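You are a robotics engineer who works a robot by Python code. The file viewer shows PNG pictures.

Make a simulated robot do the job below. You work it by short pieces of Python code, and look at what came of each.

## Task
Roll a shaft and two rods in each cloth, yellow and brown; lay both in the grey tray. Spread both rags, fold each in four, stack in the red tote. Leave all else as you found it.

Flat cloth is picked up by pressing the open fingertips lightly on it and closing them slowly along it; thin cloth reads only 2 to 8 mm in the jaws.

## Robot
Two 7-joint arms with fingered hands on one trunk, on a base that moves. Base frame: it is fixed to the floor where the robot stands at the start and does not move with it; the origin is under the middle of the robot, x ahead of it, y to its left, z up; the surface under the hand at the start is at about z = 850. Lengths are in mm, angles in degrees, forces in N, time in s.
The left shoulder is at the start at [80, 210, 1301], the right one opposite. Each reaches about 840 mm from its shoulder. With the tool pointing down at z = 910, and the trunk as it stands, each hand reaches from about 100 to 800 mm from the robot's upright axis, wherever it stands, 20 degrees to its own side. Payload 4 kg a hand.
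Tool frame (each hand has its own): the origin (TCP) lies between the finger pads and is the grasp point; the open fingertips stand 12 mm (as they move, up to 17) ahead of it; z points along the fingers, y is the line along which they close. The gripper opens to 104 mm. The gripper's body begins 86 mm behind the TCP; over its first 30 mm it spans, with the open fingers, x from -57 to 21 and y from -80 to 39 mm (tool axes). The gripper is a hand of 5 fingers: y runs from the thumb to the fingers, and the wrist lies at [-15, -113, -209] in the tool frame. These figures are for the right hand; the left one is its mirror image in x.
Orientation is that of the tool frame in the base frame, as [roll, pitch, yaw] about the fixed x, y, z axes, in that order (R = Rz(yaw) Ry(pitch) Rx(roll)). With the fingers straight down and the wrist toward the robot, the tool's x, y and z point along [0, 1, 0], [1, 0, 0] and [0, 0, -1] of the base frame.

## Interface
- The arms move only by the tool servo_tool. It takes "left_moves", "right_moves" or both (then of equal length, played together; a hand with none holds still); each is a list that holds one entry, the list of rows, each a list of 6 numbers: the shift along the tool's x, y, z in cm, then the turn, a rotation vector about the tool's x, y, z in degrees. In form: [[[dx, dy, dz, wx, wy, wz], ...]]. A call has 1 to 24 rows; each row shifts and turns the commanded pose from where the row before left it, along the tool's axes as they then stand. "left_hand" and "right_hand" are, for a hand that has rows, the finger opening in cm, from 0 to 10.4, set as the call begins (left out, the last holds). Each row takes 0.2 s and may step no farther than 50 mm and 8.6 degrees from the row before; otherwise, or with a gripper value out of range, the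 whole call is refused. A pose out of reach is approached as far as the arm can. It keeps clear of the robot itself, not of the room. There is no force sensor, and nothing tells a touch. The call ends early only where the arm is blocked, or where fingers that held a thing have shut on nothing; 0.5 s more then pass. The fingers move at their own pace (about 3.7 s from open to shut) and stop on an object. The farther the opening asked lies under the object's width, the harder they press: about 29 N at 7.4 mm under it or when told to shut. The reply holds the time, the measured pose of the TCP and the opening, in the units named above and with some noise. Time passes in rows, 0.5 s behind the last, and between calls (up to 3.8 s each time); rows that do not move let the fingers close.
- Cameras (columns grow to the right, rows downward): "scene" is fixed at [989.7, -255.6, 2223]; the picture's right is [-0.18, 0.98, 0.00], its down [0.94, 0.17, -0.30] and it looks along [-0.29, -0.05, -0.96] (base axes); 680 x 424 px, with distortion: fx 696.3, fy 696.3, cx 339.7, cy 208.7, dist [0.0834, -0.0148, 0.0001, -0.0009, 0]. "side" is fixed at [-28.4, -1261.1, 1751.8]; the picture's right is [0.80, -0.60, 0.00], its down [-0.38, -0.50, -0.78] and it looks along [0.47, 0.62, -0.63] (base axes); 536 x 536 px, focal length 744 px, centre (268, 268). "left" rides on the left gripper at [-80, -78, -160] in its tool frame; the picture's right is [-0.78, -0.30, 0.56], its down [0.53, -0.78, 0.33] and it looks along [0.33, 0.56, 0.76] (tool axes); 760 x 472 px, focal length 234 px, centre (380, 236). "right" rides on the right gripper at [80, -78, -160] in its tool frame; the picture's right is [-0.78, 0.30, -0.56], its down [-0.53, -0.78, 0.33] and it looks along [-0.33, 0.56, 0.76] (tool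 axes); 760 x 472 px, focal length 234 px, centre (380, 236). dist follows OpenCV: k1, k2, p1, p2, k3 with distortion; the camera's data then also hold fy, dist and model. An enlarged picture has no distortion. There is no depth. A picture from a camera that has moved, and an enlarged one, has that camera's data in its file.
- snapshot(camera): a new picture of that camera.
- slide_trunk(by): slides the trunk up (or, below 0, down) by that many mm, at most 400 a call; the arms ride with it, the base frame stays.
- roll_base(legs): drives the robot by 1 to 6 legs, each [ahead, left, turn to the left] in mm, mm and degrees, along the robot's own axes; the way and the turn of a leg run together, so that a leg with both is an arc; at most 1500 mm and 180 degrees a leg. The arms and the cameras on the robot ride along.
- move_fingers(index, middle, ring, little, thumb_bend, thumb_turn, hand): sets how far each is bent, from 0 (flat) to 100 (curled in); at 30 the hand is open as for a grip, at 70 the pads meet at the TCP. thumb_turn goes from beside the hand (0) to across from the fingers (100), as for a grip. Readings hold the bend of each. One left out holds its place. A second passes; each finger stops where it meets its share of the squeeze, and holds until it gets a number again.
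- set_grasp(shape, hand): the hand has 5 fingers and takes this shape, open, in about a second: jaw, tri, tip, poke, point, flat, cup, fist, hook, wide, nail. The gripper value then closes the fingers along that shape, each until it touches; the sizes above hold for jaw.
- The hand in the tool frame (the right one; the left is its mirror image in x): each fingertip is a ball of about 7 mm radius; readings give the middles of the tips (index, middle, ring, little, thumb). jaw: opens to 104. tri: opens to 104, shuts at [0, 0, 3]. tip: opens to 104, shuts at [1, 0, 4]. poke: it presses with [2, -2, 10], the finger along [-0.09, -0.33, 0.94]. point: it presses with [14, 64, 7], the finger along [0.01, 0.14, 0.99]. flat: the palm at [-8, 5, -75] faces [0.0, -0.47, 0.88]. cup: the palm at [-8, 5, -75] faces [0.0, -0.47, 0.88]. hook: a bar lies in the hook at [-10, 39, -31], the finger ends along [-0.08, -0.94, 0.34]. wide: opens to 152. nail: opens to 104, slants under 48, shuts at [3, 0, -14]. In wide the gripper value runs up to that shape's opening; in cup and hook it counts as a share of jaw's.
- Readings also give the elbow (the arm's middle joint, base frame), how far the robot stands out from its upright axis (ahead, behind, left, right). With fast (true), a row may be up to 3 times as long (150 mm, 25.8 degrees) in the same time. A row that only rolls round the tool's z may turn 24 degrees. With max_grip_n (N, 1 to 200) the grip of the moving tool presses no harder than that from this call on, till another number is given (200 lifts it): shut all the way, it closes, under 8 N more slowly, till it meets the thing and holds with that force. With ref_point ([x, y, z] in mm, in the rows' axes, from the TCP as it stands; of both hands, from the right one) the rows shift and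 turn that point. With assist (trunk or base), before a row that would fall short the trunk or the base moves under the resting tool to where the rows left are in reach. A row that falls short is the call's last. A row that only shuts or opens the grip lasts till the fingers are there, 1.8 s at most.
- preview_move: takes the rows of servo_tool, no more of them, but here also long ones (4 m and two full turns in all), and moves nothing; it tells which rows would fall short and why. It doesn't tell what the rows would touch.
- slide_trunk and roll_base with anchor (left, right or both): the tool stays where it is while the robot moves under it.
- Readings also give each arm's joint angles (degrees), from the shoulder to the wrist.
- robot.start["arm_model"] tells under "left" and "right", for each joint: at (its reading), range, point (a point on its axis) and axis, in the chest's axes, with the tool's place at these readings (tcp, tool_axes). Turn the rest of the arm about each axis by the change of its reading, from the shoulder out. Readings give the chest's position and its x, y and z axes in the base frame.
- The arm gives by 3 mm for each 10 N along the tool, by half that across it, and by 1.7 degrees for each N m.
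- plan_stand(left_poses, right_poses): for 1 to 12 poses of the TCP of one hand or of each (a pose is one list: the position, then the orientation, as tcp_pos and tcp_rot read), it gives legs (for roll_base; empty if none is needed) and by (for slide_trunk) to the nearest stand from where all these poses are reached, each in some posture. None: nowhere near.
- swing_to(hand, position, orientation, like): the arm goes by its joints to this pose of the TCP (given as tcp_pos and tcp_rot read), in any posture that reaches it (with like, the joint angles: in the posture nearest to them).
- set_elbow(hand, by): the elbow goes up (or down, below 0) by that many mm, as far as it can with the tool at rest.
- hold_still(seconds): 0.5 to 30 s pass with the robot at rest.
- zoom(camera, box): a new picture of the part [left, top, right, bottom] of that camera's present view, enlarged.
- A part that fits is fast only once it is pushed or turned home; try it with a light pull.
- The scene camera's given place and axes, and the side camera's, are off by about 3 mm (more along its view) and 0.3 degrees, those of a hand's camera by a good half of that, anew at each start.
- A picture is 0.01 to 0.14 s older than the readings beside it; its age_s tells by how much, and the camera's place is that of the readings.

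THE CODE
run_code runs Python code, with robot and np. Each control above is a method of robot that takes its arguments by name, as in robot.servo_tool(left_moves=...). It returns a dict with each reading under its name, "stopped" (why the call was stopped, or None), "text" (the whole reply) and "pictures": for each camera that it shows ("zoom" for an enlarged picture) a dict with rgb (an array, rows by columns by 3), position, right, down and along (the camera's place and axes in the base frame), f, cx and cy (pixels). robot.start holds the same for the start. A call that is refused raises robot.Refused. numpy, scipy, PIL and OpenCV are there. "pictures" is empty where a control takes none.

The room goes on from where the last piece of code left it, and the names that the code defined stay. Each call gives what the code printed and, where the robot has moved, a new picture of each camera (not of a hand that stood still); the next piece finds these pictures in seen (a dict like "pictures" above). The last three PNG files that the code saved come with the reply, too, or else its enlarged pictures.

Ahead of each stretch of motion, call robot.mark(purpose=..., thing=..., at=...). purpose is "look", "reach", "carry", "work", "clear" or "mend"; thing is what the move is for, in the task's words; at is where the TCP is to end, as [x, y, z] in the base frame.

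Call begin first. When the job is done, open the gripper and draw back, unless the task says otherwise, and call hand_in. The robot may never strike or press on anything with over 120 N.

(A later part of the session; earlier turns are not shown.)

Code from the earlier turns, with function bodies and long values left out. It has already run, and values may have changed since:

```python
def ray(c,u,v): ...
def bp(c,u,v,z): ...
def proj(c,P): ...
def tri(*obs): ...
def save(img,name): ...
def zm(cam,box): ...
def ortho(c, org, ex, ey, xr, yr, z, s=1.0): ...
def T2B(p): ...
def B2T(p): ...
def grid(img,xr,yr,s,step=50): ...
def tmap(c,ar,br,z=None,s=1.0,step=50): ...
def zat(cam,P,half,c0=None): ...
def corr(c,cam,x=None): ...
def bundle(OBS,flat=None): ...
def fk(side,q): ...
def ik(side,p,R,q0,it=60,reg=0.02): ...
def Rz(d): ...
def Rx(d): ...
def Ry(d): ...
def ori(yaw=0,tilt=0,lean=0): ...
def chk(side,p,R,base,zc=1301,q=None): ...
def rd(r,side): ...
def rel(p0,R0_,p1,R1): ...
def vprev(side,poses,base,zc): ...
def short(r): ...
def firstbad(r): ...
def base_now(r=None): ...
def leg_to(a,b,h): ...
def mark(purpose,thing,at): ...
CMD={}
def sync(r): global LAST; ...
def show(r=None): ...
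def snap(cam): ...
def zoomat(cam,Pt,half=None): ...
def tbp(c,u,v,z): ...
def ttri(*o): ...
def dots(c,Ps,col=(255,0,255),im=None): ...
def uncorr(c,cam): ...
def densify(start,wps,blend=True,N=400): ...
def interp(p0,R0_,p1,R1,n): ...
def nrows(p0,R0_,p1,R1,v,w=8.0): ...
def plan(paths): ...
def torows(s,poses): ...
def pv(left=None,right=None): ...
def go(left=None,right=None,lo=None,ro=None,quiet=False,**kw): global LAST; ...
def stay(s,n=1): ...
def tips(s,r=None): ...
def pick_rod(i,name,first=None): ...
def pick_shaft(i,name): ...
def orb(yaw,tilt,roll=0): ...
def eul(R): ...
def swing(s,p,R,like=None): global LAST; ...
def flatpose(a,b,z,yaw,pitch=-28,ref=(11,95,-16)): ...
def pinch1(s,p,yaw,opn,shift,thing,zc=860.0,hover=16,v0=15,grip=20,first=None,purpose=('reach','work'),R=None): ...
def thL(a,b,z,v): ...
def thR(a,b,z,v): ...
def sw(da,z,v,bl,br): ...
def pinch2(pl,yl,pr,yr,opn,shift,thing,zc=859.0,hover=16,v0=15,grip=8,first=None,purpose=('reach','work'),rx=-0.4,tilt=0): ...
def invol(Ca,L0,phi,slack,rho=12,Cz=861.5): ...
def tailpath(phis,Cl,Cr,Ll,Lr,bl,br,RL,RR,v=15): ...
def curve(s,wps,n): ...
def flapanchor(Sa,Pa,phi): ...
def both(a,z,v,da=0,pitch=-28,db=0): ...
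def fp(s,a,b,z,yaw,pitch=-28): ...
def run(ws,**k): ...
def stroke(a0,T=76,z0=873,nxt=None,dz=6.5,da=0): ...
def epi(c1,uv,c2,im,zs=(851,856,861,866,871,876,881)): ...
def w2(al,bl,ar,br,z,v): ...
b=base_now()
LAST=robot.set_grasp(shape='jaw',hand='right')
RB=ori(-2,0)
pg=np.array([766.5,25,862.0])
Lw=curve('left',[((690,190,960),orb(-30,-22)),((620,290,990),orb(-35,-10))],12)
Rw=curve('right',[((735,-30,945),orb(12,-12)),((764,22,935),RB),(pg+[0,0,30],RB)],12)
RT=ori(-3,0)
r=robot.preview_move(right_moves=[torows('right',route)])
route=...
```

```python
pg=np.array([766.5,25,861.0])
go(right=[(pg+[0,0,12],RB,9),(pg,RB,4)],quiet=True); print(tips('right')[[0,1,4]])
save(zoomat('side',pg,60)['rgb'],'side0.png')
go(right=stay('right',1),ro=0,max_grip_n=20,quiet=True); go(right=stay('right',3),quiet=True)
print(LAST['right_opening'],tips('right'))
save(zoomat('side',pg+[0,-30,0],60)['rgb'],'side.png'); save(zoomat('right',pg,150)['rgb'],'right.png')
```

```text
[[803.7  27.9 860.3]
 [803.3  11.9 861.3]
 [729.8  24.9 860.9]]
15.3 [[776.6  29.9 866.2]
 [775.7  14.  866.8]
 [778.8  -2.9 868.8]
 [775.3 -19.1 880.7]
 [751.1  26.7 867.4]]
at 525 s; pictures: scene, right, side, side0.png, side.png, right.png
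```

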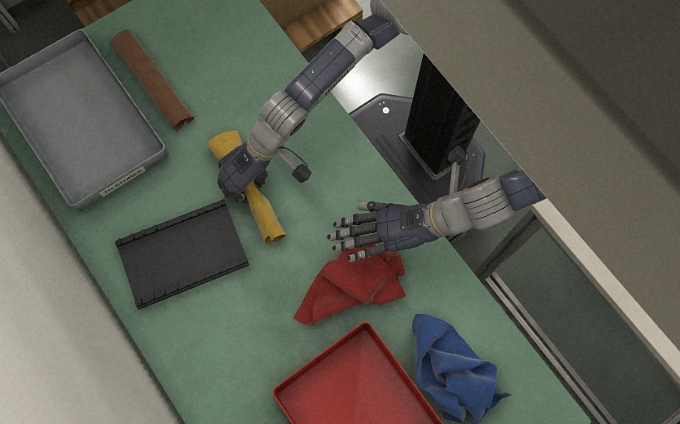

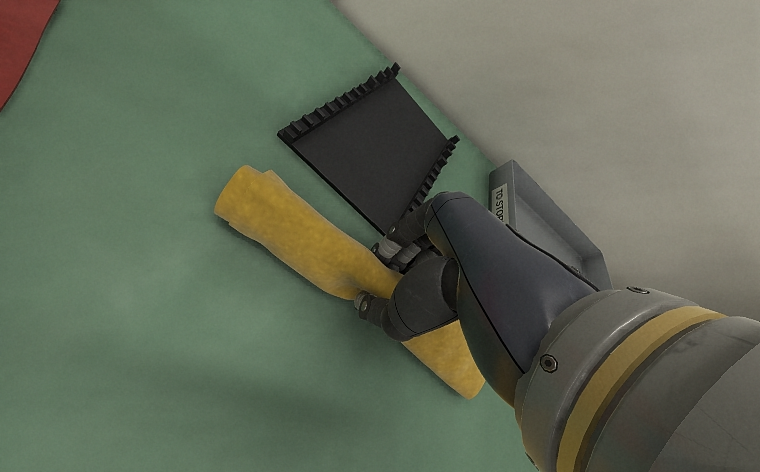

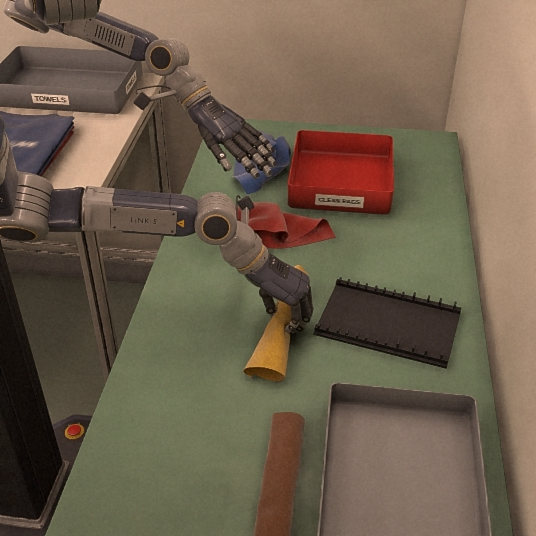

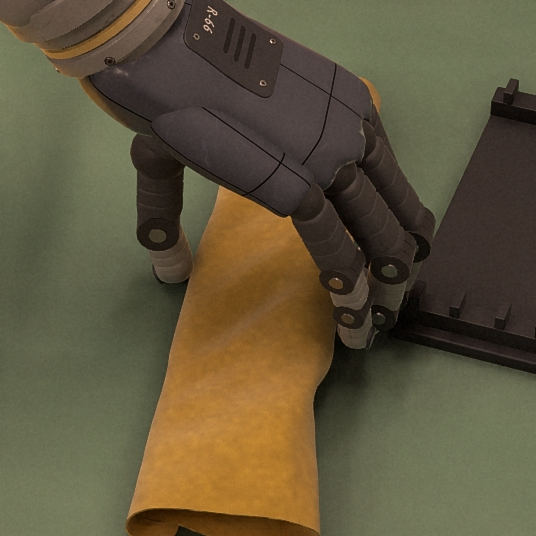

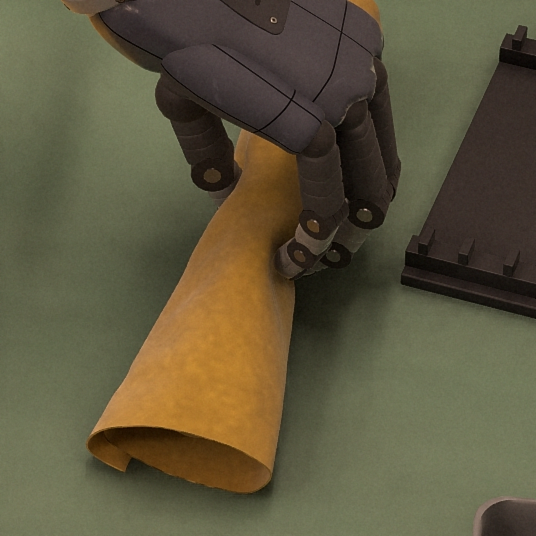

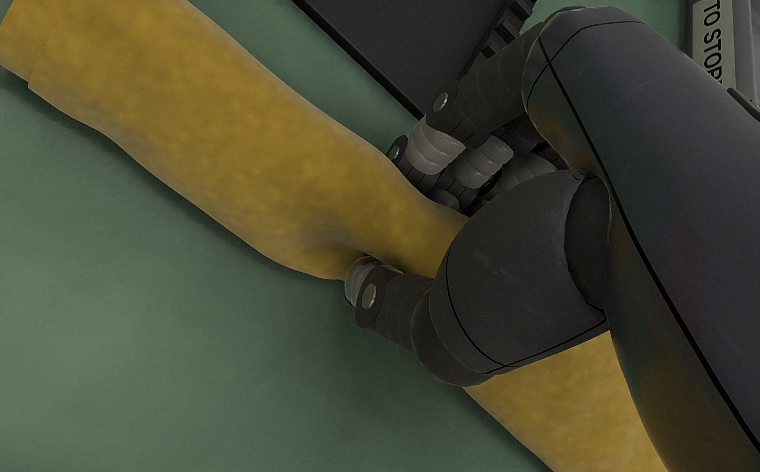

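```python
mark('carry','yellow roll',(995,-308,866))
go(right=[(pg+[0,0,14],RB,5),(pg+[-8,-2,48],RB,9)])
print(tips('right'))
save(zoomat('side',CMD['right'][0]+[0,-30,-10],60)['rgb'],'side.png'); save(zoomat('left',CMD['right'][0],110)['rgb'],'left.png')
save(tmap(zoomat('scene',(770,10,890),110),(670,860),(-130,170),900,3,10),'map0.png')
```

```text
t 527.0 stopped None base [295.7  12.9  -0.3] chest z 1351.3
  left [620.3 288.7 989.7] err [ 0.3 -1.3 -0.3] [-0.2  0.1 -0. ] open 96.0 q [-57.8, -65.8, 53.8, 122.6, 69.1, -33.6, -35.6] elb [ 216.3  448.9 1239. ]
  right [758.4  21.5 910.7] err [-0.1 -1.5  1.7] [ 0.1 -0.   0.1] open 5.7 q [85.9, -34.4, -95.1, 86.8, -42.8, -54.0, 14.6] elb [ 345.4  -32.4 1103. ]
[[765.1  26.3 907.3]
 [765.8  10.6 905.8]
 [769.3  -5.8 911.2]
 [765.6 -20.7 922.3]
 [739.6  21.6 907.2]]
at 528 s; pictures: scene, right, side, side.png, left.png, map0.png
```

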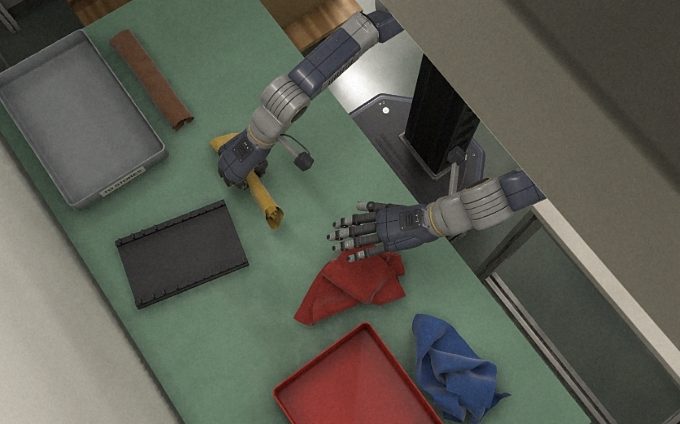

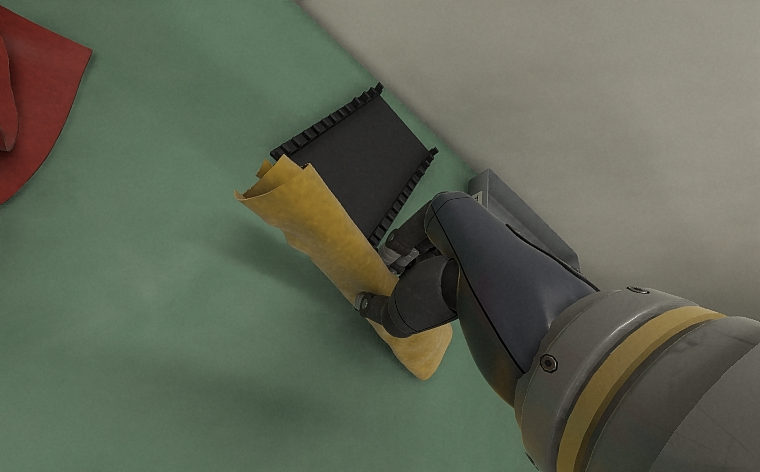

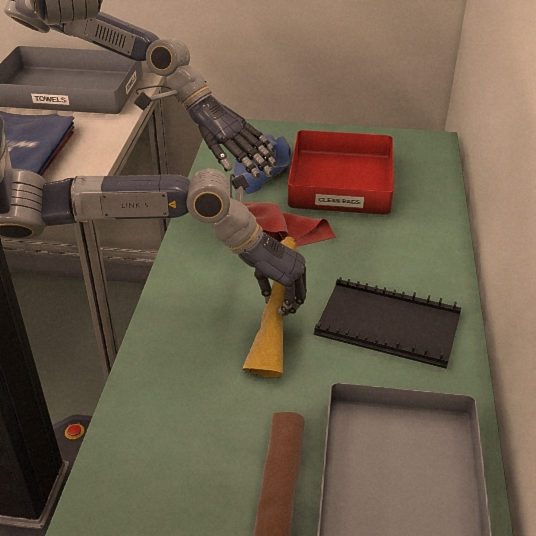

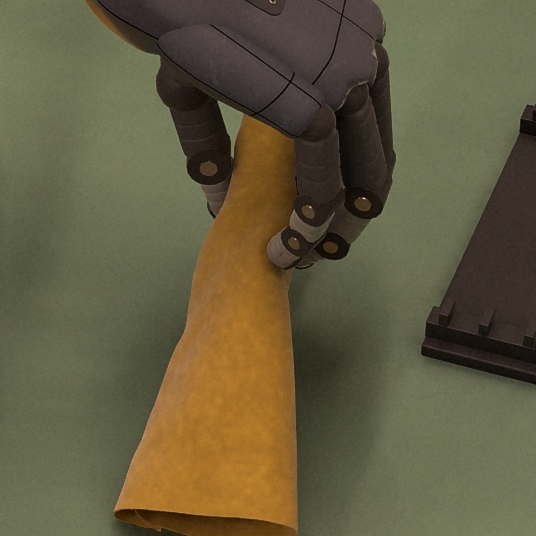

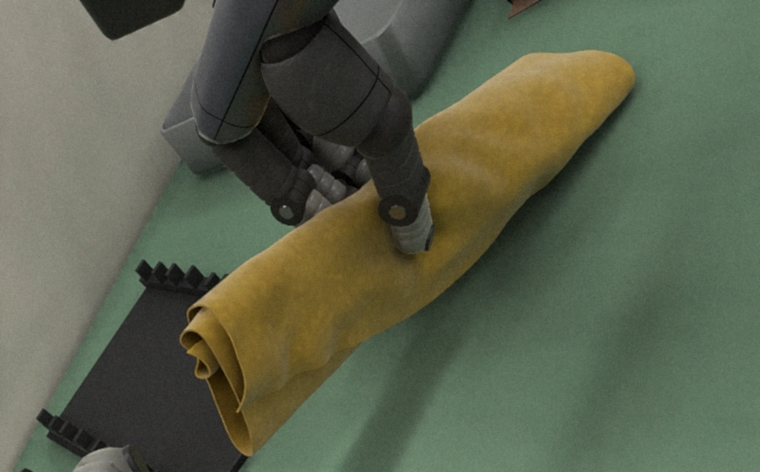

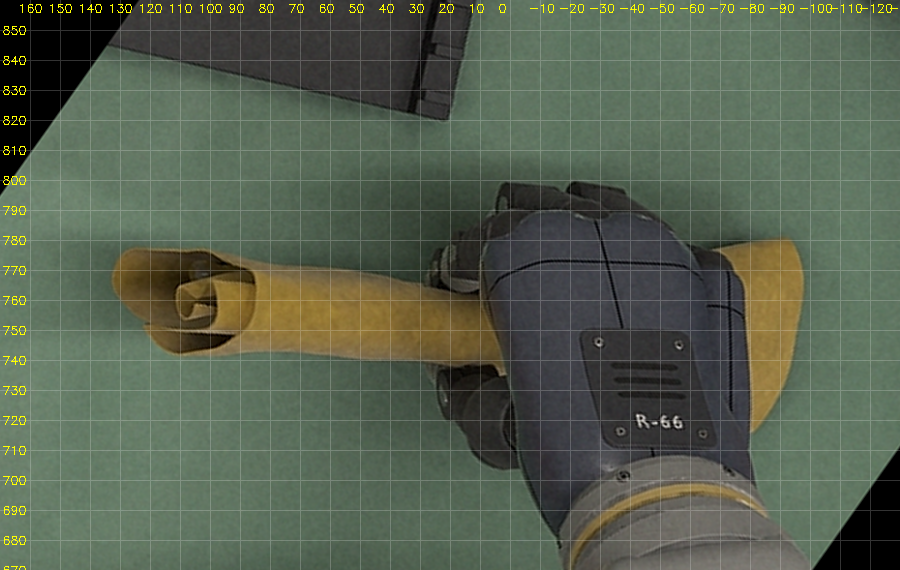

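```python
zl=zoomat('left',CMD['right'][0],110); zs=zoomat('scene',(760,100,920),30); zd=zoomat('side',(750,-90,865),35); zr=zoomat('right',(760,120,925),90)
save(zs['rgb'],'scene.png'); save(zd['rgb'],'side.png'); save(zr['rgb'],'right.png')
for z in (851,870,890,910,930,950): print(z,tbp(zl,190,310,z),tbp(zl,250,455,z),tbp(zl,632,75,z))
```

```text
851 [980.9  -9.7 851. ] [841.6 101.6 851. ] [ 721.1 -108.1  851. ]
870 [946.9   9.3 870. ] [817.2 113.  870. ] [704.9 -82.3 870. ]
890 [911.2  29.3 890. ] [791.5 125.  890. ] [687.9 -55.2 890. ]
910 [875.5  49.3 910. ] [765.8 136.9 910. ] [670.9 -28.2 910. ]
930 [839.7  69.3 930. ] [740.1 148.9 930. ] [653.8  -1.1 930. ]
950 [804.   89.3 950. ] [714.4 160.9 950. ] [636.8  26.  950. ]
at 530 s; pictures: scene.png, side.png, right.png
```

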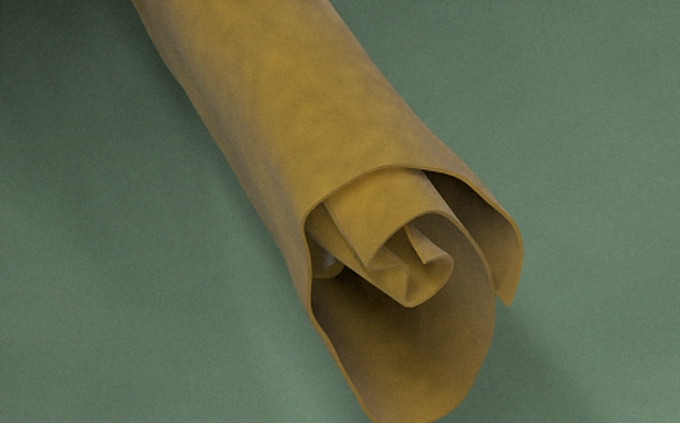

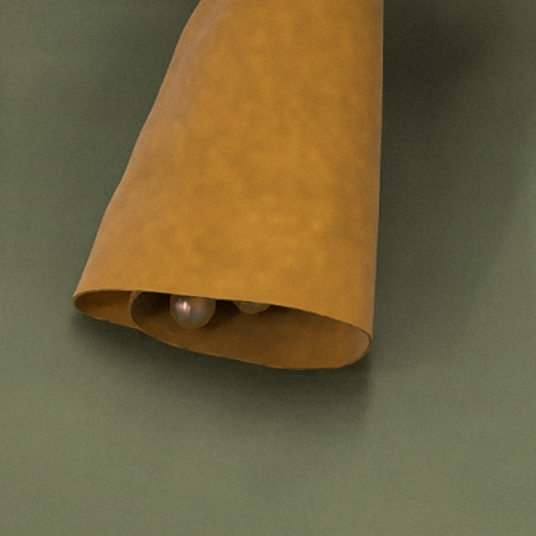

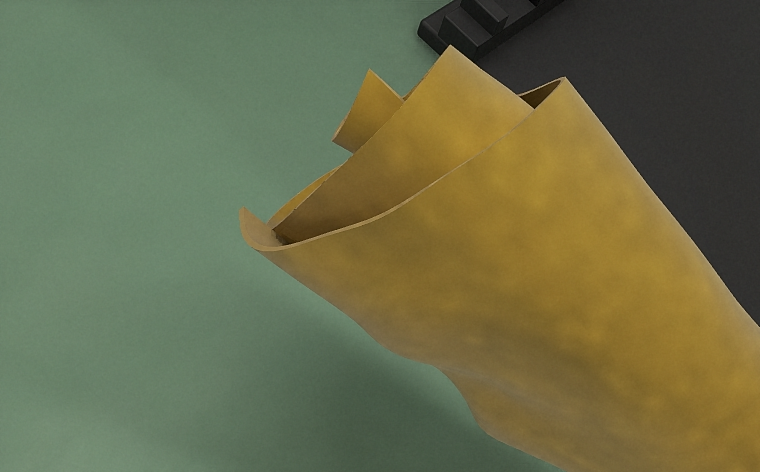

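```python
mark('mend','yellow roll',pg)
go(right=[(pg+[-8,0,20],RB,8),(pg+[-8,1,6],RB,5)],quiet=True)
print(tips('right')[[0,1,4]])
save(zoomat('side',(750,-80,865),35)['rgb'],'side0.png')
go(right=stay('right',5),ro=52,quiet=True); print(LAST['right_opening'])
r=go(right=[(pg+[-8,1,22],RB,8),(pg+[-20,-5,60],RB,16)])
if r['stopped']: CMD['right']=rd(r,'right')
save(zoomat('side',(750,-80,865),35)['rgb'],'side.png')
save(zoomat('scene',(760,125,862),30)['rgb'],'end.png')
```

```text
[[766.4  29.7 867. ]
 [763.3  13.4 867.6]
 [741.1  25.4 868.3]]
52.2
t 535.7 stopped None base [295.7  12.9  -0.3] chest z 1351.2
  left [620.  288.8 989.6] err [-0.  -1.2 -0.4] [-0.1  0.1 -0. ] open 96.0 q [-57.9, -65.8, 53.8, 122.6, 69.1, -33.6, -35.6] elb [ 217.   449.6 1239. ]
  right [746.3  18.6 922.6] err [-0.2 -1.4  1.6] [0.  0.  0.1] open 52.2 q [82.3, -33.9, -93.8, 90.7, -42.5, -56.5, 14.5] elb [ 335.4  -36.5 1102. ]
at 536 s; pictures: scene, right, side, side0.png, side.png, end.png
```

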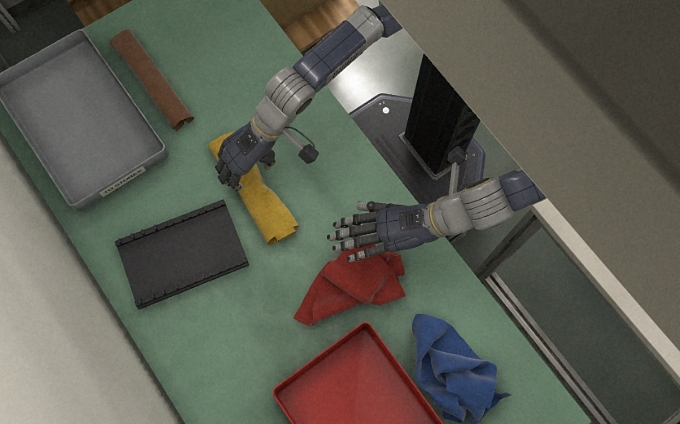

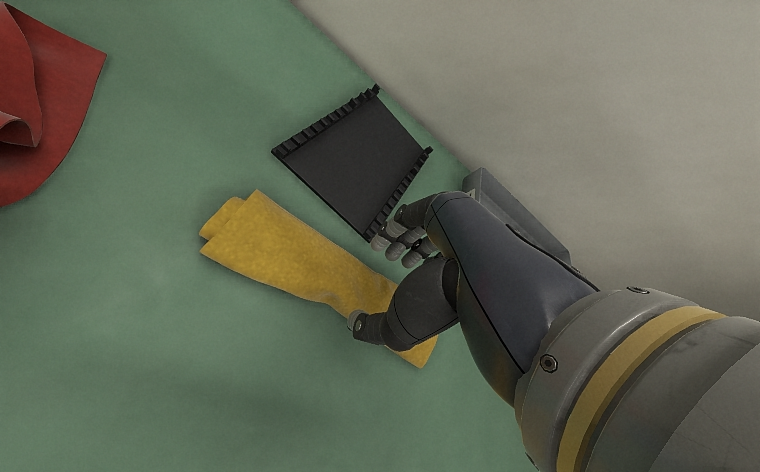

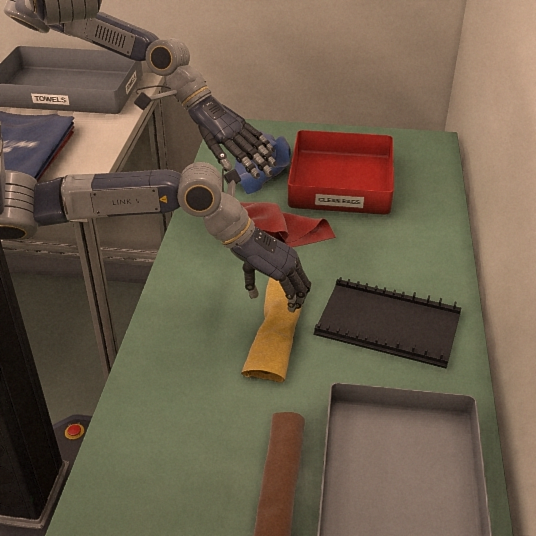

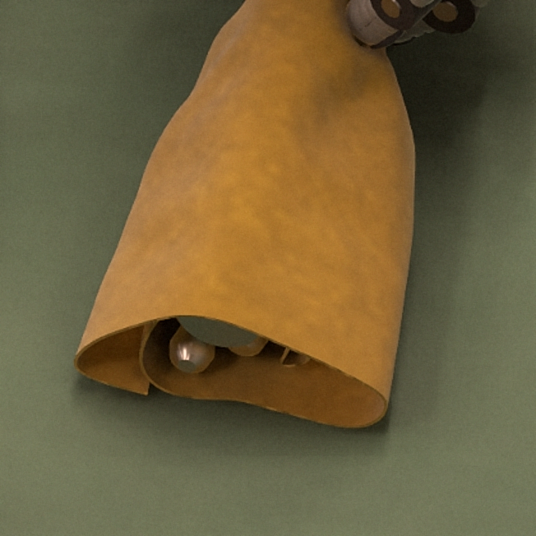

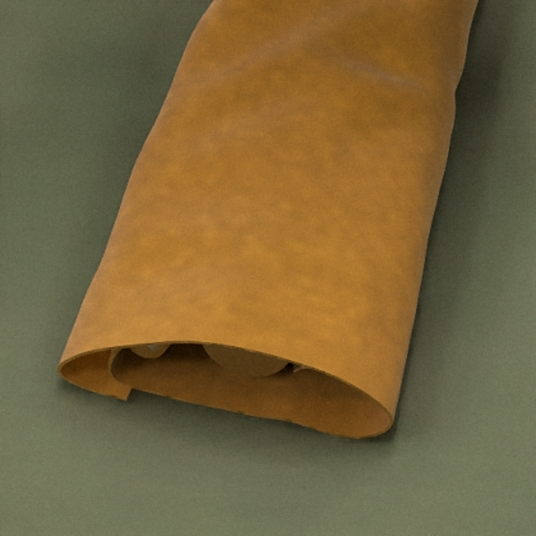

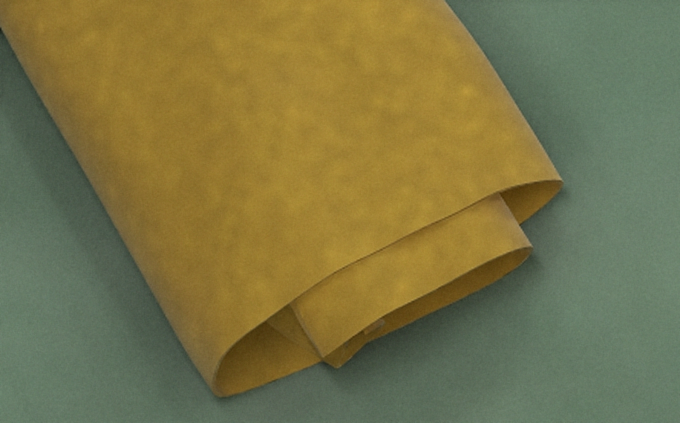

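```python
zd=zoomat('side',(755,-100,862),22); save(zd['rgb'],'side.png')
save(tmap(zoomat('side',(755,-80,862),45),(700,810),(-130,-40),853,7,10),'map1.png')
save(tmap(zoomat('scene',(770,10,860),110),(690,830),(-130,170),860,3,10),'map0.png')
print(zd['position'],B2T(zd['position']))
```

```text
[  -29.2 -1262.6  1752.4] [ 859.3 -925.5 1752.4]
at 536 s; pictures: side.png, map1.png, map0.png
```

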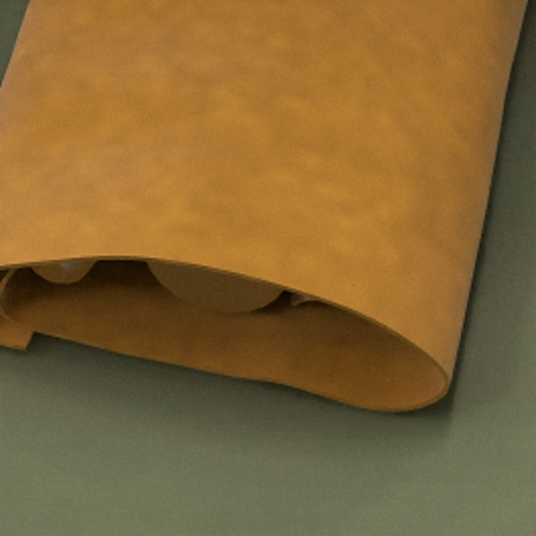

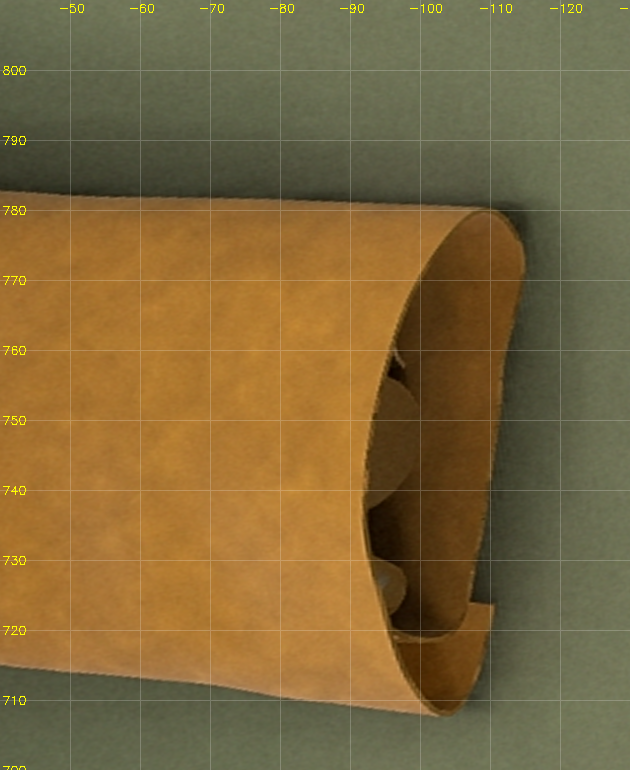

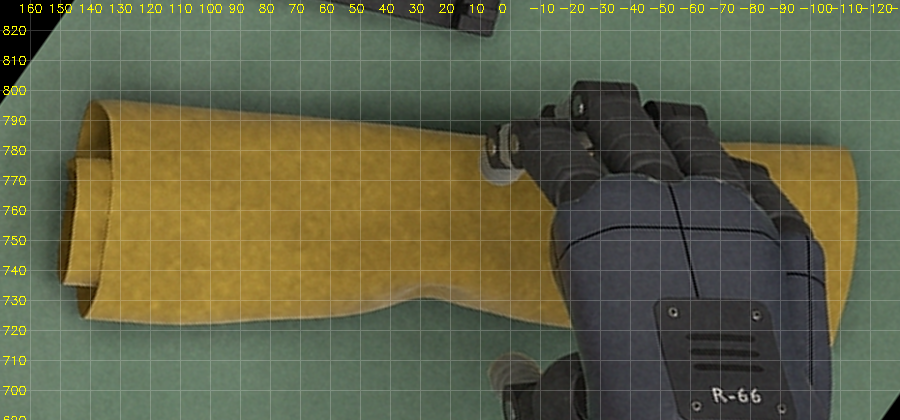

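```python
def grip2(a,b,z,yaw=0,half=60,dy=10,ln=10,v=10,dz=0):
    d=Rz(yaw)@np.array([0,half,0.]); c=np.array([a,b,z],float)
    return ((c+d-[0,0,dz],ori(yaw-dy,0,-ln),v),(c-d+[0,0,dz],ori(yaw+dy,0,ln),v))
w=grip2(753,2,863.3,-3.7)
for s,k,x in(('left',0,-80),('right',1,80)): print(s,'camera',w[k][0]+w[k][1]@np.array([x,-78,-160.]))
ws=[grip2(745,2,925,-3.7),w,grip2(745,2,935,-3.7)]
pv([w[0] for w in ws],[w[1] for w in ws])
for base,zc in [((330,-190,-8),1351),((330,-190,-8),1301),((330,-195,-12),1320),((345,-195,-12),1351)]:
    print(base,zc)
    for nm,w in [('yel',grip2(1000,-308,868)),('br',grip2(795,-312,863)),('br2',grip2(925,-308,868))]:
        o=[]
        for s,k,qq in(('left',0,[-30,40,0,40,-10,-50,20.]),('right',1,[0,40,0,40,10,-50,-10.])):
            q,e,P=chk(s,w[k][0],w[k][1],base,zc,np.array(qq)); o.append((q.round().astype(int).tolist(),round(e)))
        print('  ',nm,o)
print(LAST['stands out'])
```

```text
left camera [ 669.    30.8 1034.8]
right camera [ 666.   -15.7 1034.8]
preview: every row is in reach
(330, -190, -8) 1351
   yel [([-16, 46, 6, 29, -2, -37, 13], 0), ([-5, 55, 2, 14, 26, -37, -28], 0)]
   br [([-31, 7, 3, 82, -11, -52, 33], 0), ([-1, 7, -1, 82, 21, -57, -19], 0)]
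   br2 [([-21, 29, 6, 56, -4, -47, 18], 0), ([-4, 33, 0, 50, 21, -50, -20], 0)]
(330, -190, -8) 1301
   yel [([-17, 45, 6, 41, -2, -48, 13], 0), ([-5, 51, 1, 30, 21, -48, -20], 0)]
   br [([-31, 9, 3, 90, -10, -62, 31], 0), ([-1, 8, -1, 91, 19, -65, -16], 0)]
   br2 [([-21, 30, 6, 65, -4, -56, 18], 0), ([-4, 33, 0, 60, 19, -59, -15], 0)]
(330, -195, -12) 1320
   yel [([-12, 40, 8, 45, -2, -47, 11], 0), ([-10, 58, 0, 15, 24, -40, -24], 0)]
   br [([-29, 4, 5, 91, -10, -58, 32], 0), ([-5, 10, -3, 85, 19, -61, -15], 0)]
   br2 [([-18, 26, 7, 67, -3, -54, 16], 0), ([-9, 36, -1, 52, 20, -54, -16], 0)]
(345, -195, -12) 1351
   yel [([-13, 37, 7, 43, -2, -43, 12], 0), ([-10, 54, 1, 14, 26, -37, -26], 0)]
   br [([-30, 1, 4, 88, -12, -53, 35], 0), ([-5, 7, -2, 82, 21, -56, -18], 0)]
   br2 [([-18, 23, 7, 65, -4, -49, 18], 0), ([-9, 32, -1, 50, 21, -50, -18], 0)]
[520.0, 270.0, 510.0, 290.0]
at 536 s; pictures: scene, side
```

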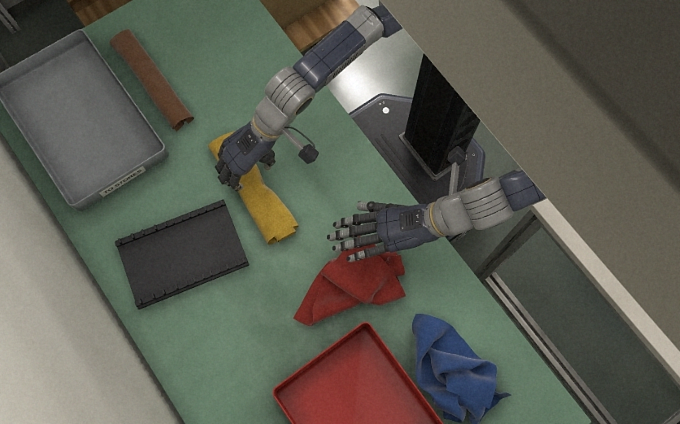

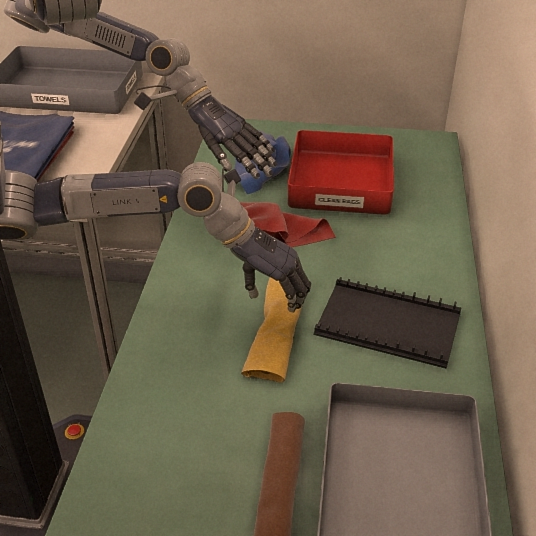

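```python
def grip2(a,b,z,yaw=0,half=62,dy=14,ln=11,v=10,dz=0):
    d=Rz(yaw)@np.array([0,half,0.]); c=np.array([a,b,z],float)
    return ((c+d-[0,0,dz],ori(yaw-dy,0,-ln),v),(c-d+[0,0,dz],ori(yaw+dy,0,ln),v))
b=base_now()
def simswing(s,p,R,qg,zc=1351):
    q1,e,P=chk(s,p,R,b,zc,np.array(qg,float)); q0_=np.array(LAST[s+'_joint angles']); print(q1.round(),round(e))
    for u in np.linspace(0,1,7):
        pp,RR_,P,A=fk(s,q0_+(q1-q0_)*u); print((Rz(b[2])@pp+[b[0],b[1],zc]).round(),end=' ')
    print(); return q1
w=grip2(745,2,935,-3.7)
qR=simswing('right',w[1][0],w[1][1],[0,10,-10,85,10,-60,-10])
qL=simswing('left',w[0][0],w[0][1],[-20,5,10,90,10,-60,-10])
```

```text
[ -3.   1. -11. 102.   8. -65.   6.] 0
[742.  19. 924.] [686.  -3. 872.] [656. -37. 845.] [653. -70. 839.] [674. -88. 854.] [707. -86. 887.] [741. -60. 935.] 
[-22.   5.   9.  98.  11. -67.  -1.] 0
[617. 289. 991.] [603. 253. 943.] [602. 205. 910.] [617. 154. 892.] [648. 108. 892.] [693.  76. 906.] [749.  64. 935.]
at 536 s; pictures: none, as the robot has not moved
```

```python
mark('reach','yellow roll',grip2(753,2,864,-3.7)[0][0])
LAST=robot.set_grasp(shape='jaw',hand='left')
w=grip2(752,2,900,-3.7)
Lw=curve('left',[((700,160,965),ori(-25,-3,-6)),(w[0][0]+[-3,8,45],w[0][1]),w[0][:2]],13); Rw=curve('right',[(w[1][0]+[-8,0,40],w[1][1]),w[1][:2]],13)
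assert pv(Lw,Rw)
go(left=Lw,right=Rw,lo=68,ro=68)
print(tips('left'),tips('right'))
def virt(w,base1):
    b0=base_now(); Rr=Rz(b0[2]-base1[2])
    return tuple((np.r_[b0[:2],0]+Rr@(x[0]-np.r_[base1[:2],0]),Rr@x[1],x[2]) for x in w)
B1=np.array([330,-190,-8.])
ws=[grip2(752,2,864,-3.7),grip2(745,2,945,-3.7)]+[virt(x,B1) for x in (grip2(870,-290,950,-4),grip2(1000,-308,945),grip2(1000,-308,868))]
pv([w[0] for w in ws],[w[1] for w in ws])
save(zoomat('side',(750,0,880),70)['rgb'],'side.png')
```

```text
preview: every row is in reach
t 540.5 stopped None base [295.7  12.9  -0.3] chest z 1351.4
  left [756.1  62.9 900.2] err [ 0.1 -1.   0.2] [ 0.2 -0.1 -0.3] open 69.3 q [-82.2, 12.0, 78.5, 92.8, 8.1, -61.9, -15.5] elb [ 366.4  161.1 1057. ]
  right [748.2 -61.7 900.8] err [ 0.3 -1.8  0.8] [ 0.1 -0.1 -0.2] open 67.8 q [82.9, -15.8, -82.0, 96.4, 3.4, -60.0, -13.5] elb [ 347.  -117.3 1064. ]
[[793.6  43.9 897.2]
 [799.6  59.2 894.4]
 [804.4  76.3 894.8]
 [811.7  91.2 904.9]
 [715.3  75.8 897.3]] [[786.7 -47.8 898.3]
 [791.1 -64.6 894.6]
 [793.6 -81.6 896.4]
 [796.9 -96.4 904.8]
 [706.7 -67.8 897.9]]
preview: every row is in reach
at 541 s; pictures: scene, right, left, side, side.png
```

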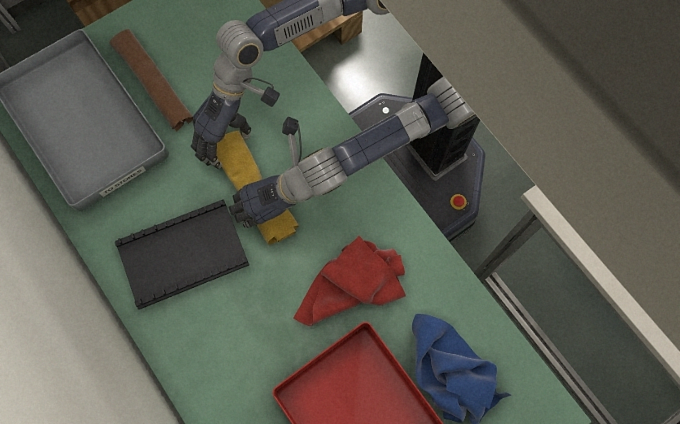

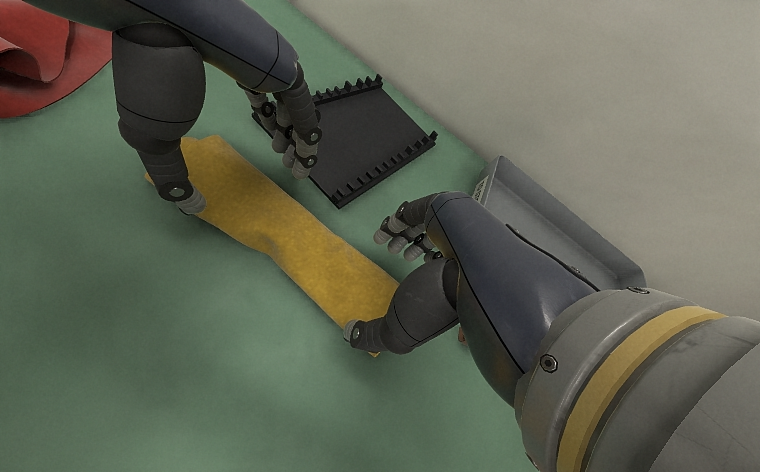

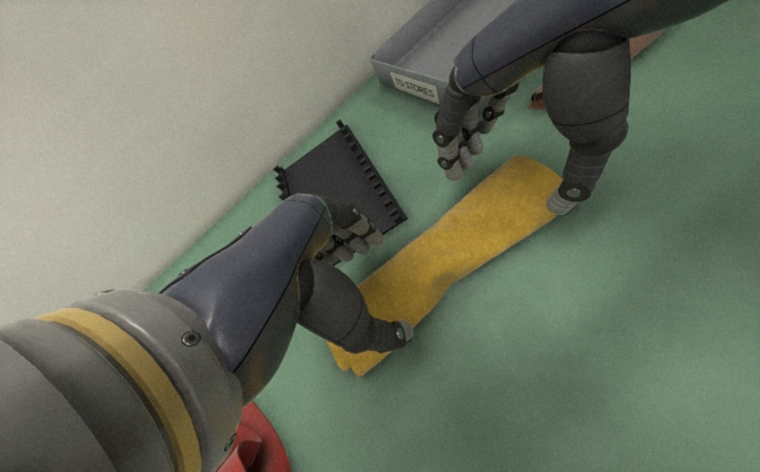

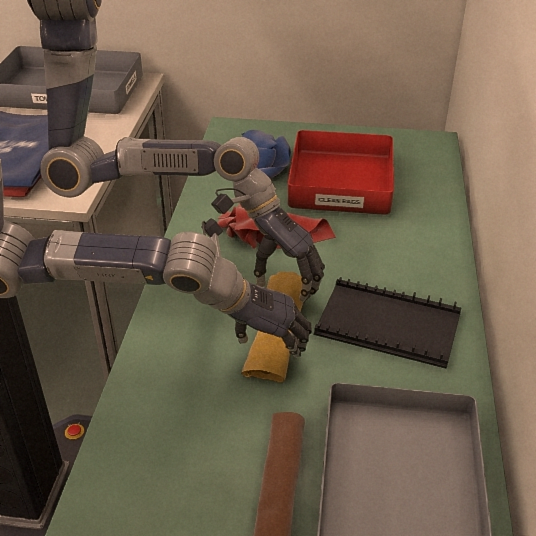

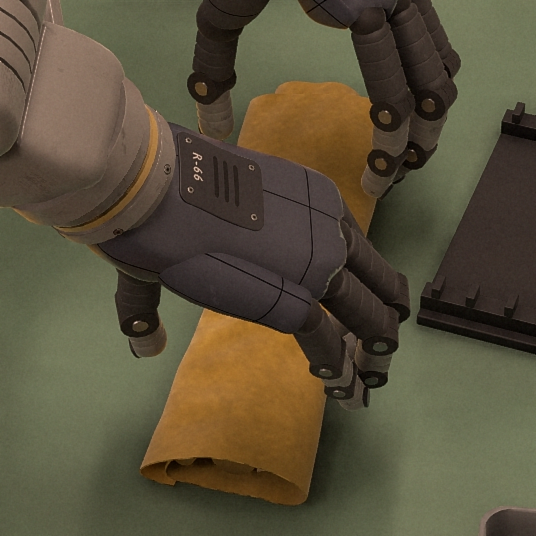

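```python
run([grip2(751,2,875,-3.7,v=9),grip2(751,2,863.3,-3.7,v=4)],quiet=True)
print(tips('left')[[0,1,4]],tips('right')[[0,1,4]])
run([grip2(751,2,863.3,-3.7,v=-1),grip2(751,2,863.3,-3.7,v=-11)],lo=0,ro=0,max_grip_n=16,quiet=True)
print(LAST['left_opening'],LAST['right_opening']); print(tips('left')[[0,1,2,4]],tips('right')[[0,1,2,4]])
save(zoomat('side',(750,-30,880),60)['rgb'],'side0.png')
mark('carry','yellow roll',grip2(1000,-308,868)[1][0])
run([grip2(750,2,876,-3.7,v=4),grip2(748,2,892,-3.7,v=6,dz=1)])
print(tips('left')[[0,1,2,4]],tips('right')[[0,1,2,4]])
save(zoomat('side',(750,-30,890),60)['rgb'],'side.png'); save(snap('left')['rgb'],'left.png')
```

```text
[[792.8  44.2 861.4]
 [796.7  60.  859.4]
 [714.2  75.5 861.4]] [[786.2 -47.7 862.5]
 [790.6 -64.5 858.8]
 [706.1 -67.7 862. ]]
13.5 18.6
[[766.7  51.7 864.1]
 [767.6  68.3 859.1]
 [777.2  83.2 860.4]
 [734.4  66.8 863.3]] [[760.1 -51.6 865.3]
 [760.9 -68.  860.5]
 [766.  -84.4 863. ]
 [730.3 -61.2 864.7]]
t 549.6 stopped None base [295.7  12.9  -0.3] chest z 1351.5
  left [752.7  63.  891.7] err [ 0.7 -0.9  0.7] [0.2 0.  0.3] open 6.3 q [-85.7, 9.8, 80.0, 92.3, 8.7, -59.9, -12.9] elb [ 361.6  171.7 1055. ]
  right [745.3 -61.5 894.8] err [ 1.3 -1.7  1.8] [ 0.  -0.1 -0.1] open 12.9 q [79.5, -15.5, -78.8, 96.1, 3.7, -58.7, -13.4] elb [ 342.7 -120.1 1064. ]
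[[763.7  52.6 889.1]
 [757.4  71.8 884.7]
 [772.8  84.3 887.5]
 [739.3  64.9 890. ]] [[758.3 -52.7 892.1]
 [754.1 -70.1 889.8]
 [762.6 -85.5 890.7]
 [732.3 -61.5 893.1]]
at 550 s; pictures: scene, right, left, side, side0.png, side.png, left.png
```

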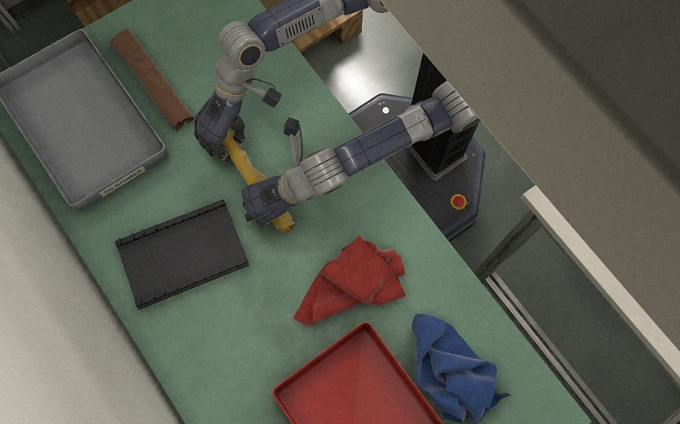

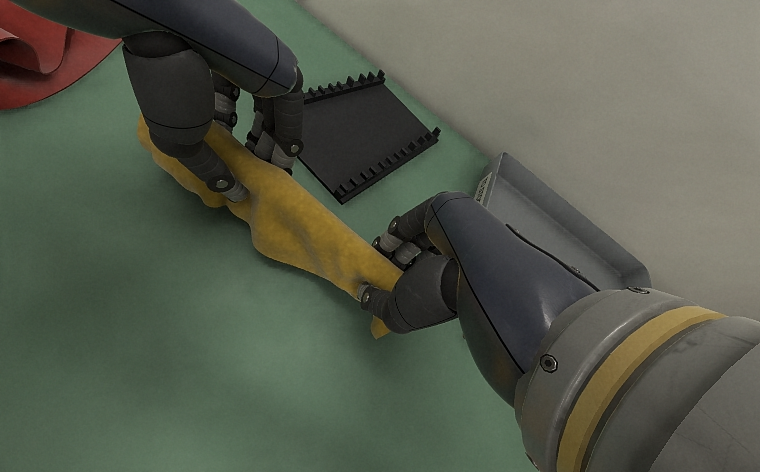

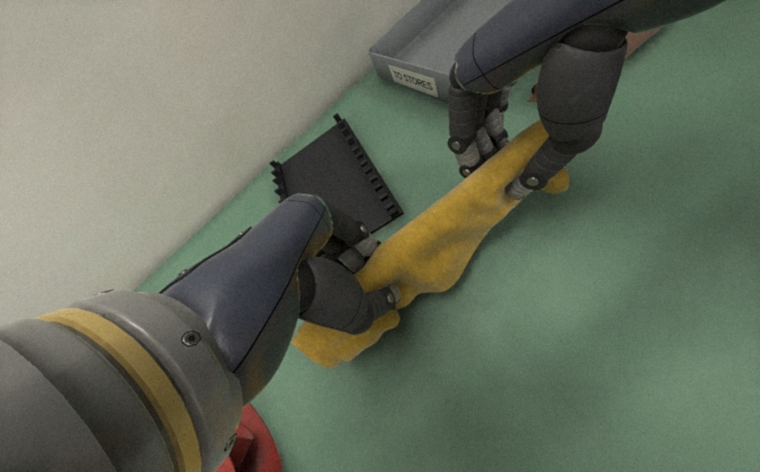

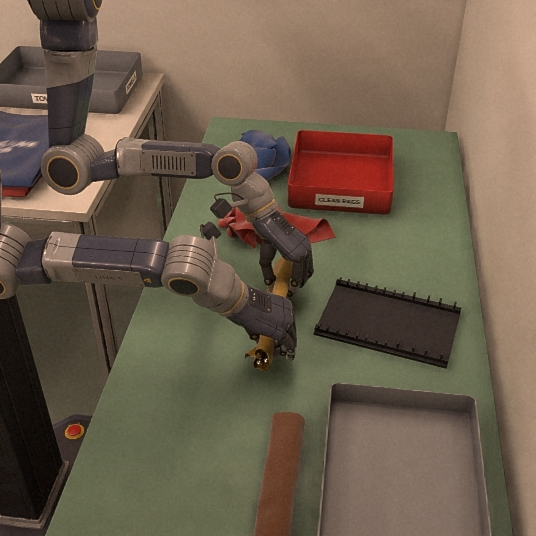

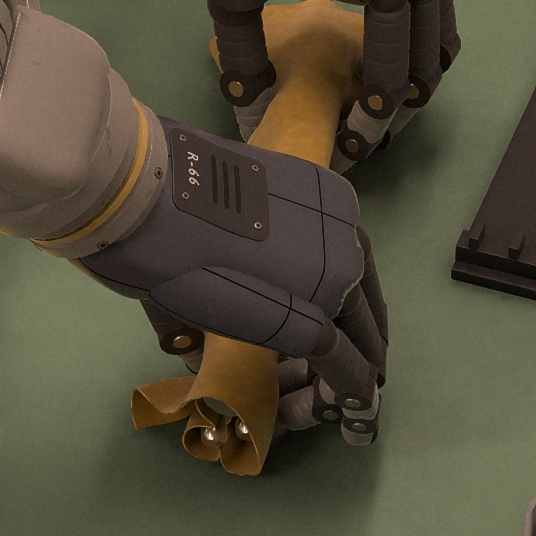

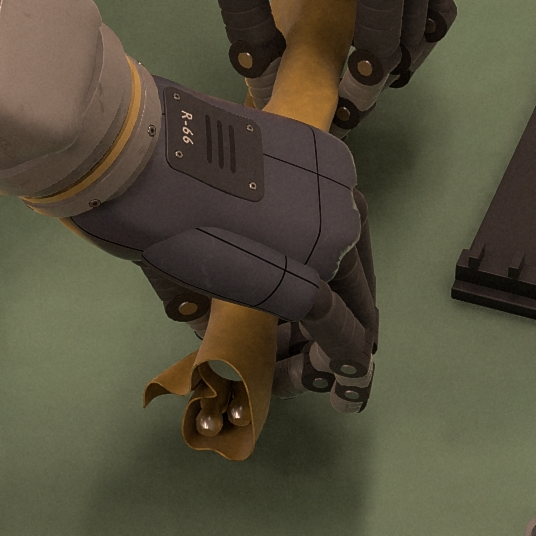

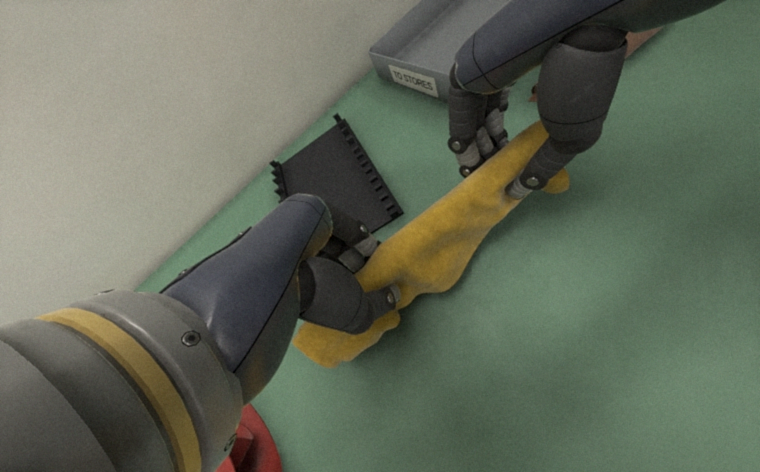

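```python
run([grip2(742,2,945,-3.7,v=10,dz=1)],quiet=True)
r=robot.roll_base(legs=[leg_to(332,-190,-8)]); sync(r); show(r)
print(tips('left')[[0,1,2,4]],tips('right')[[0,1,2,4]])
save(tmap(zoomat('scene',(960,-305,870),130),(830,1100),(-500,-120),897,2.5,20),'map0.png')
```

```text
t 554.3 stopped None base [ 332.3 -188.4   -8. ] chest z 1350.7
  left [ 787.  -195.9  944.5] err [0. 0. 0.] [0. 0. 0.] open 4.8 q [-82.8, 12.7, 77.3, 101.5, 5.7, -70.2, -12.0] elb [ 422.9  -50.5 1057. ]
  right [ 763.  -318.   946.7] err [0. 0. 0.] [0. 0. 0.] open 12.0 q [83.5, -16.8, -84.4, 105.2, 1.0, -68.8, -11.3] elb [ 368.3 -315.6 1064. ]
[[ 795.2 -207.1  941.7]
 [ 792.2 -185.8  939.7]
 [ 801.2 -173.8  940.8]
 [ 774.2 -192.5  942.7]] [[ 776.2 -310.7  943.7]
 [ 770.6 -327.7  941.7]
 [ 771.8 -345.1  942.1]
 [ 751.6 -317.1  944.6]]
at 554 s; pictures: scene, right, left, side, map0.png
```

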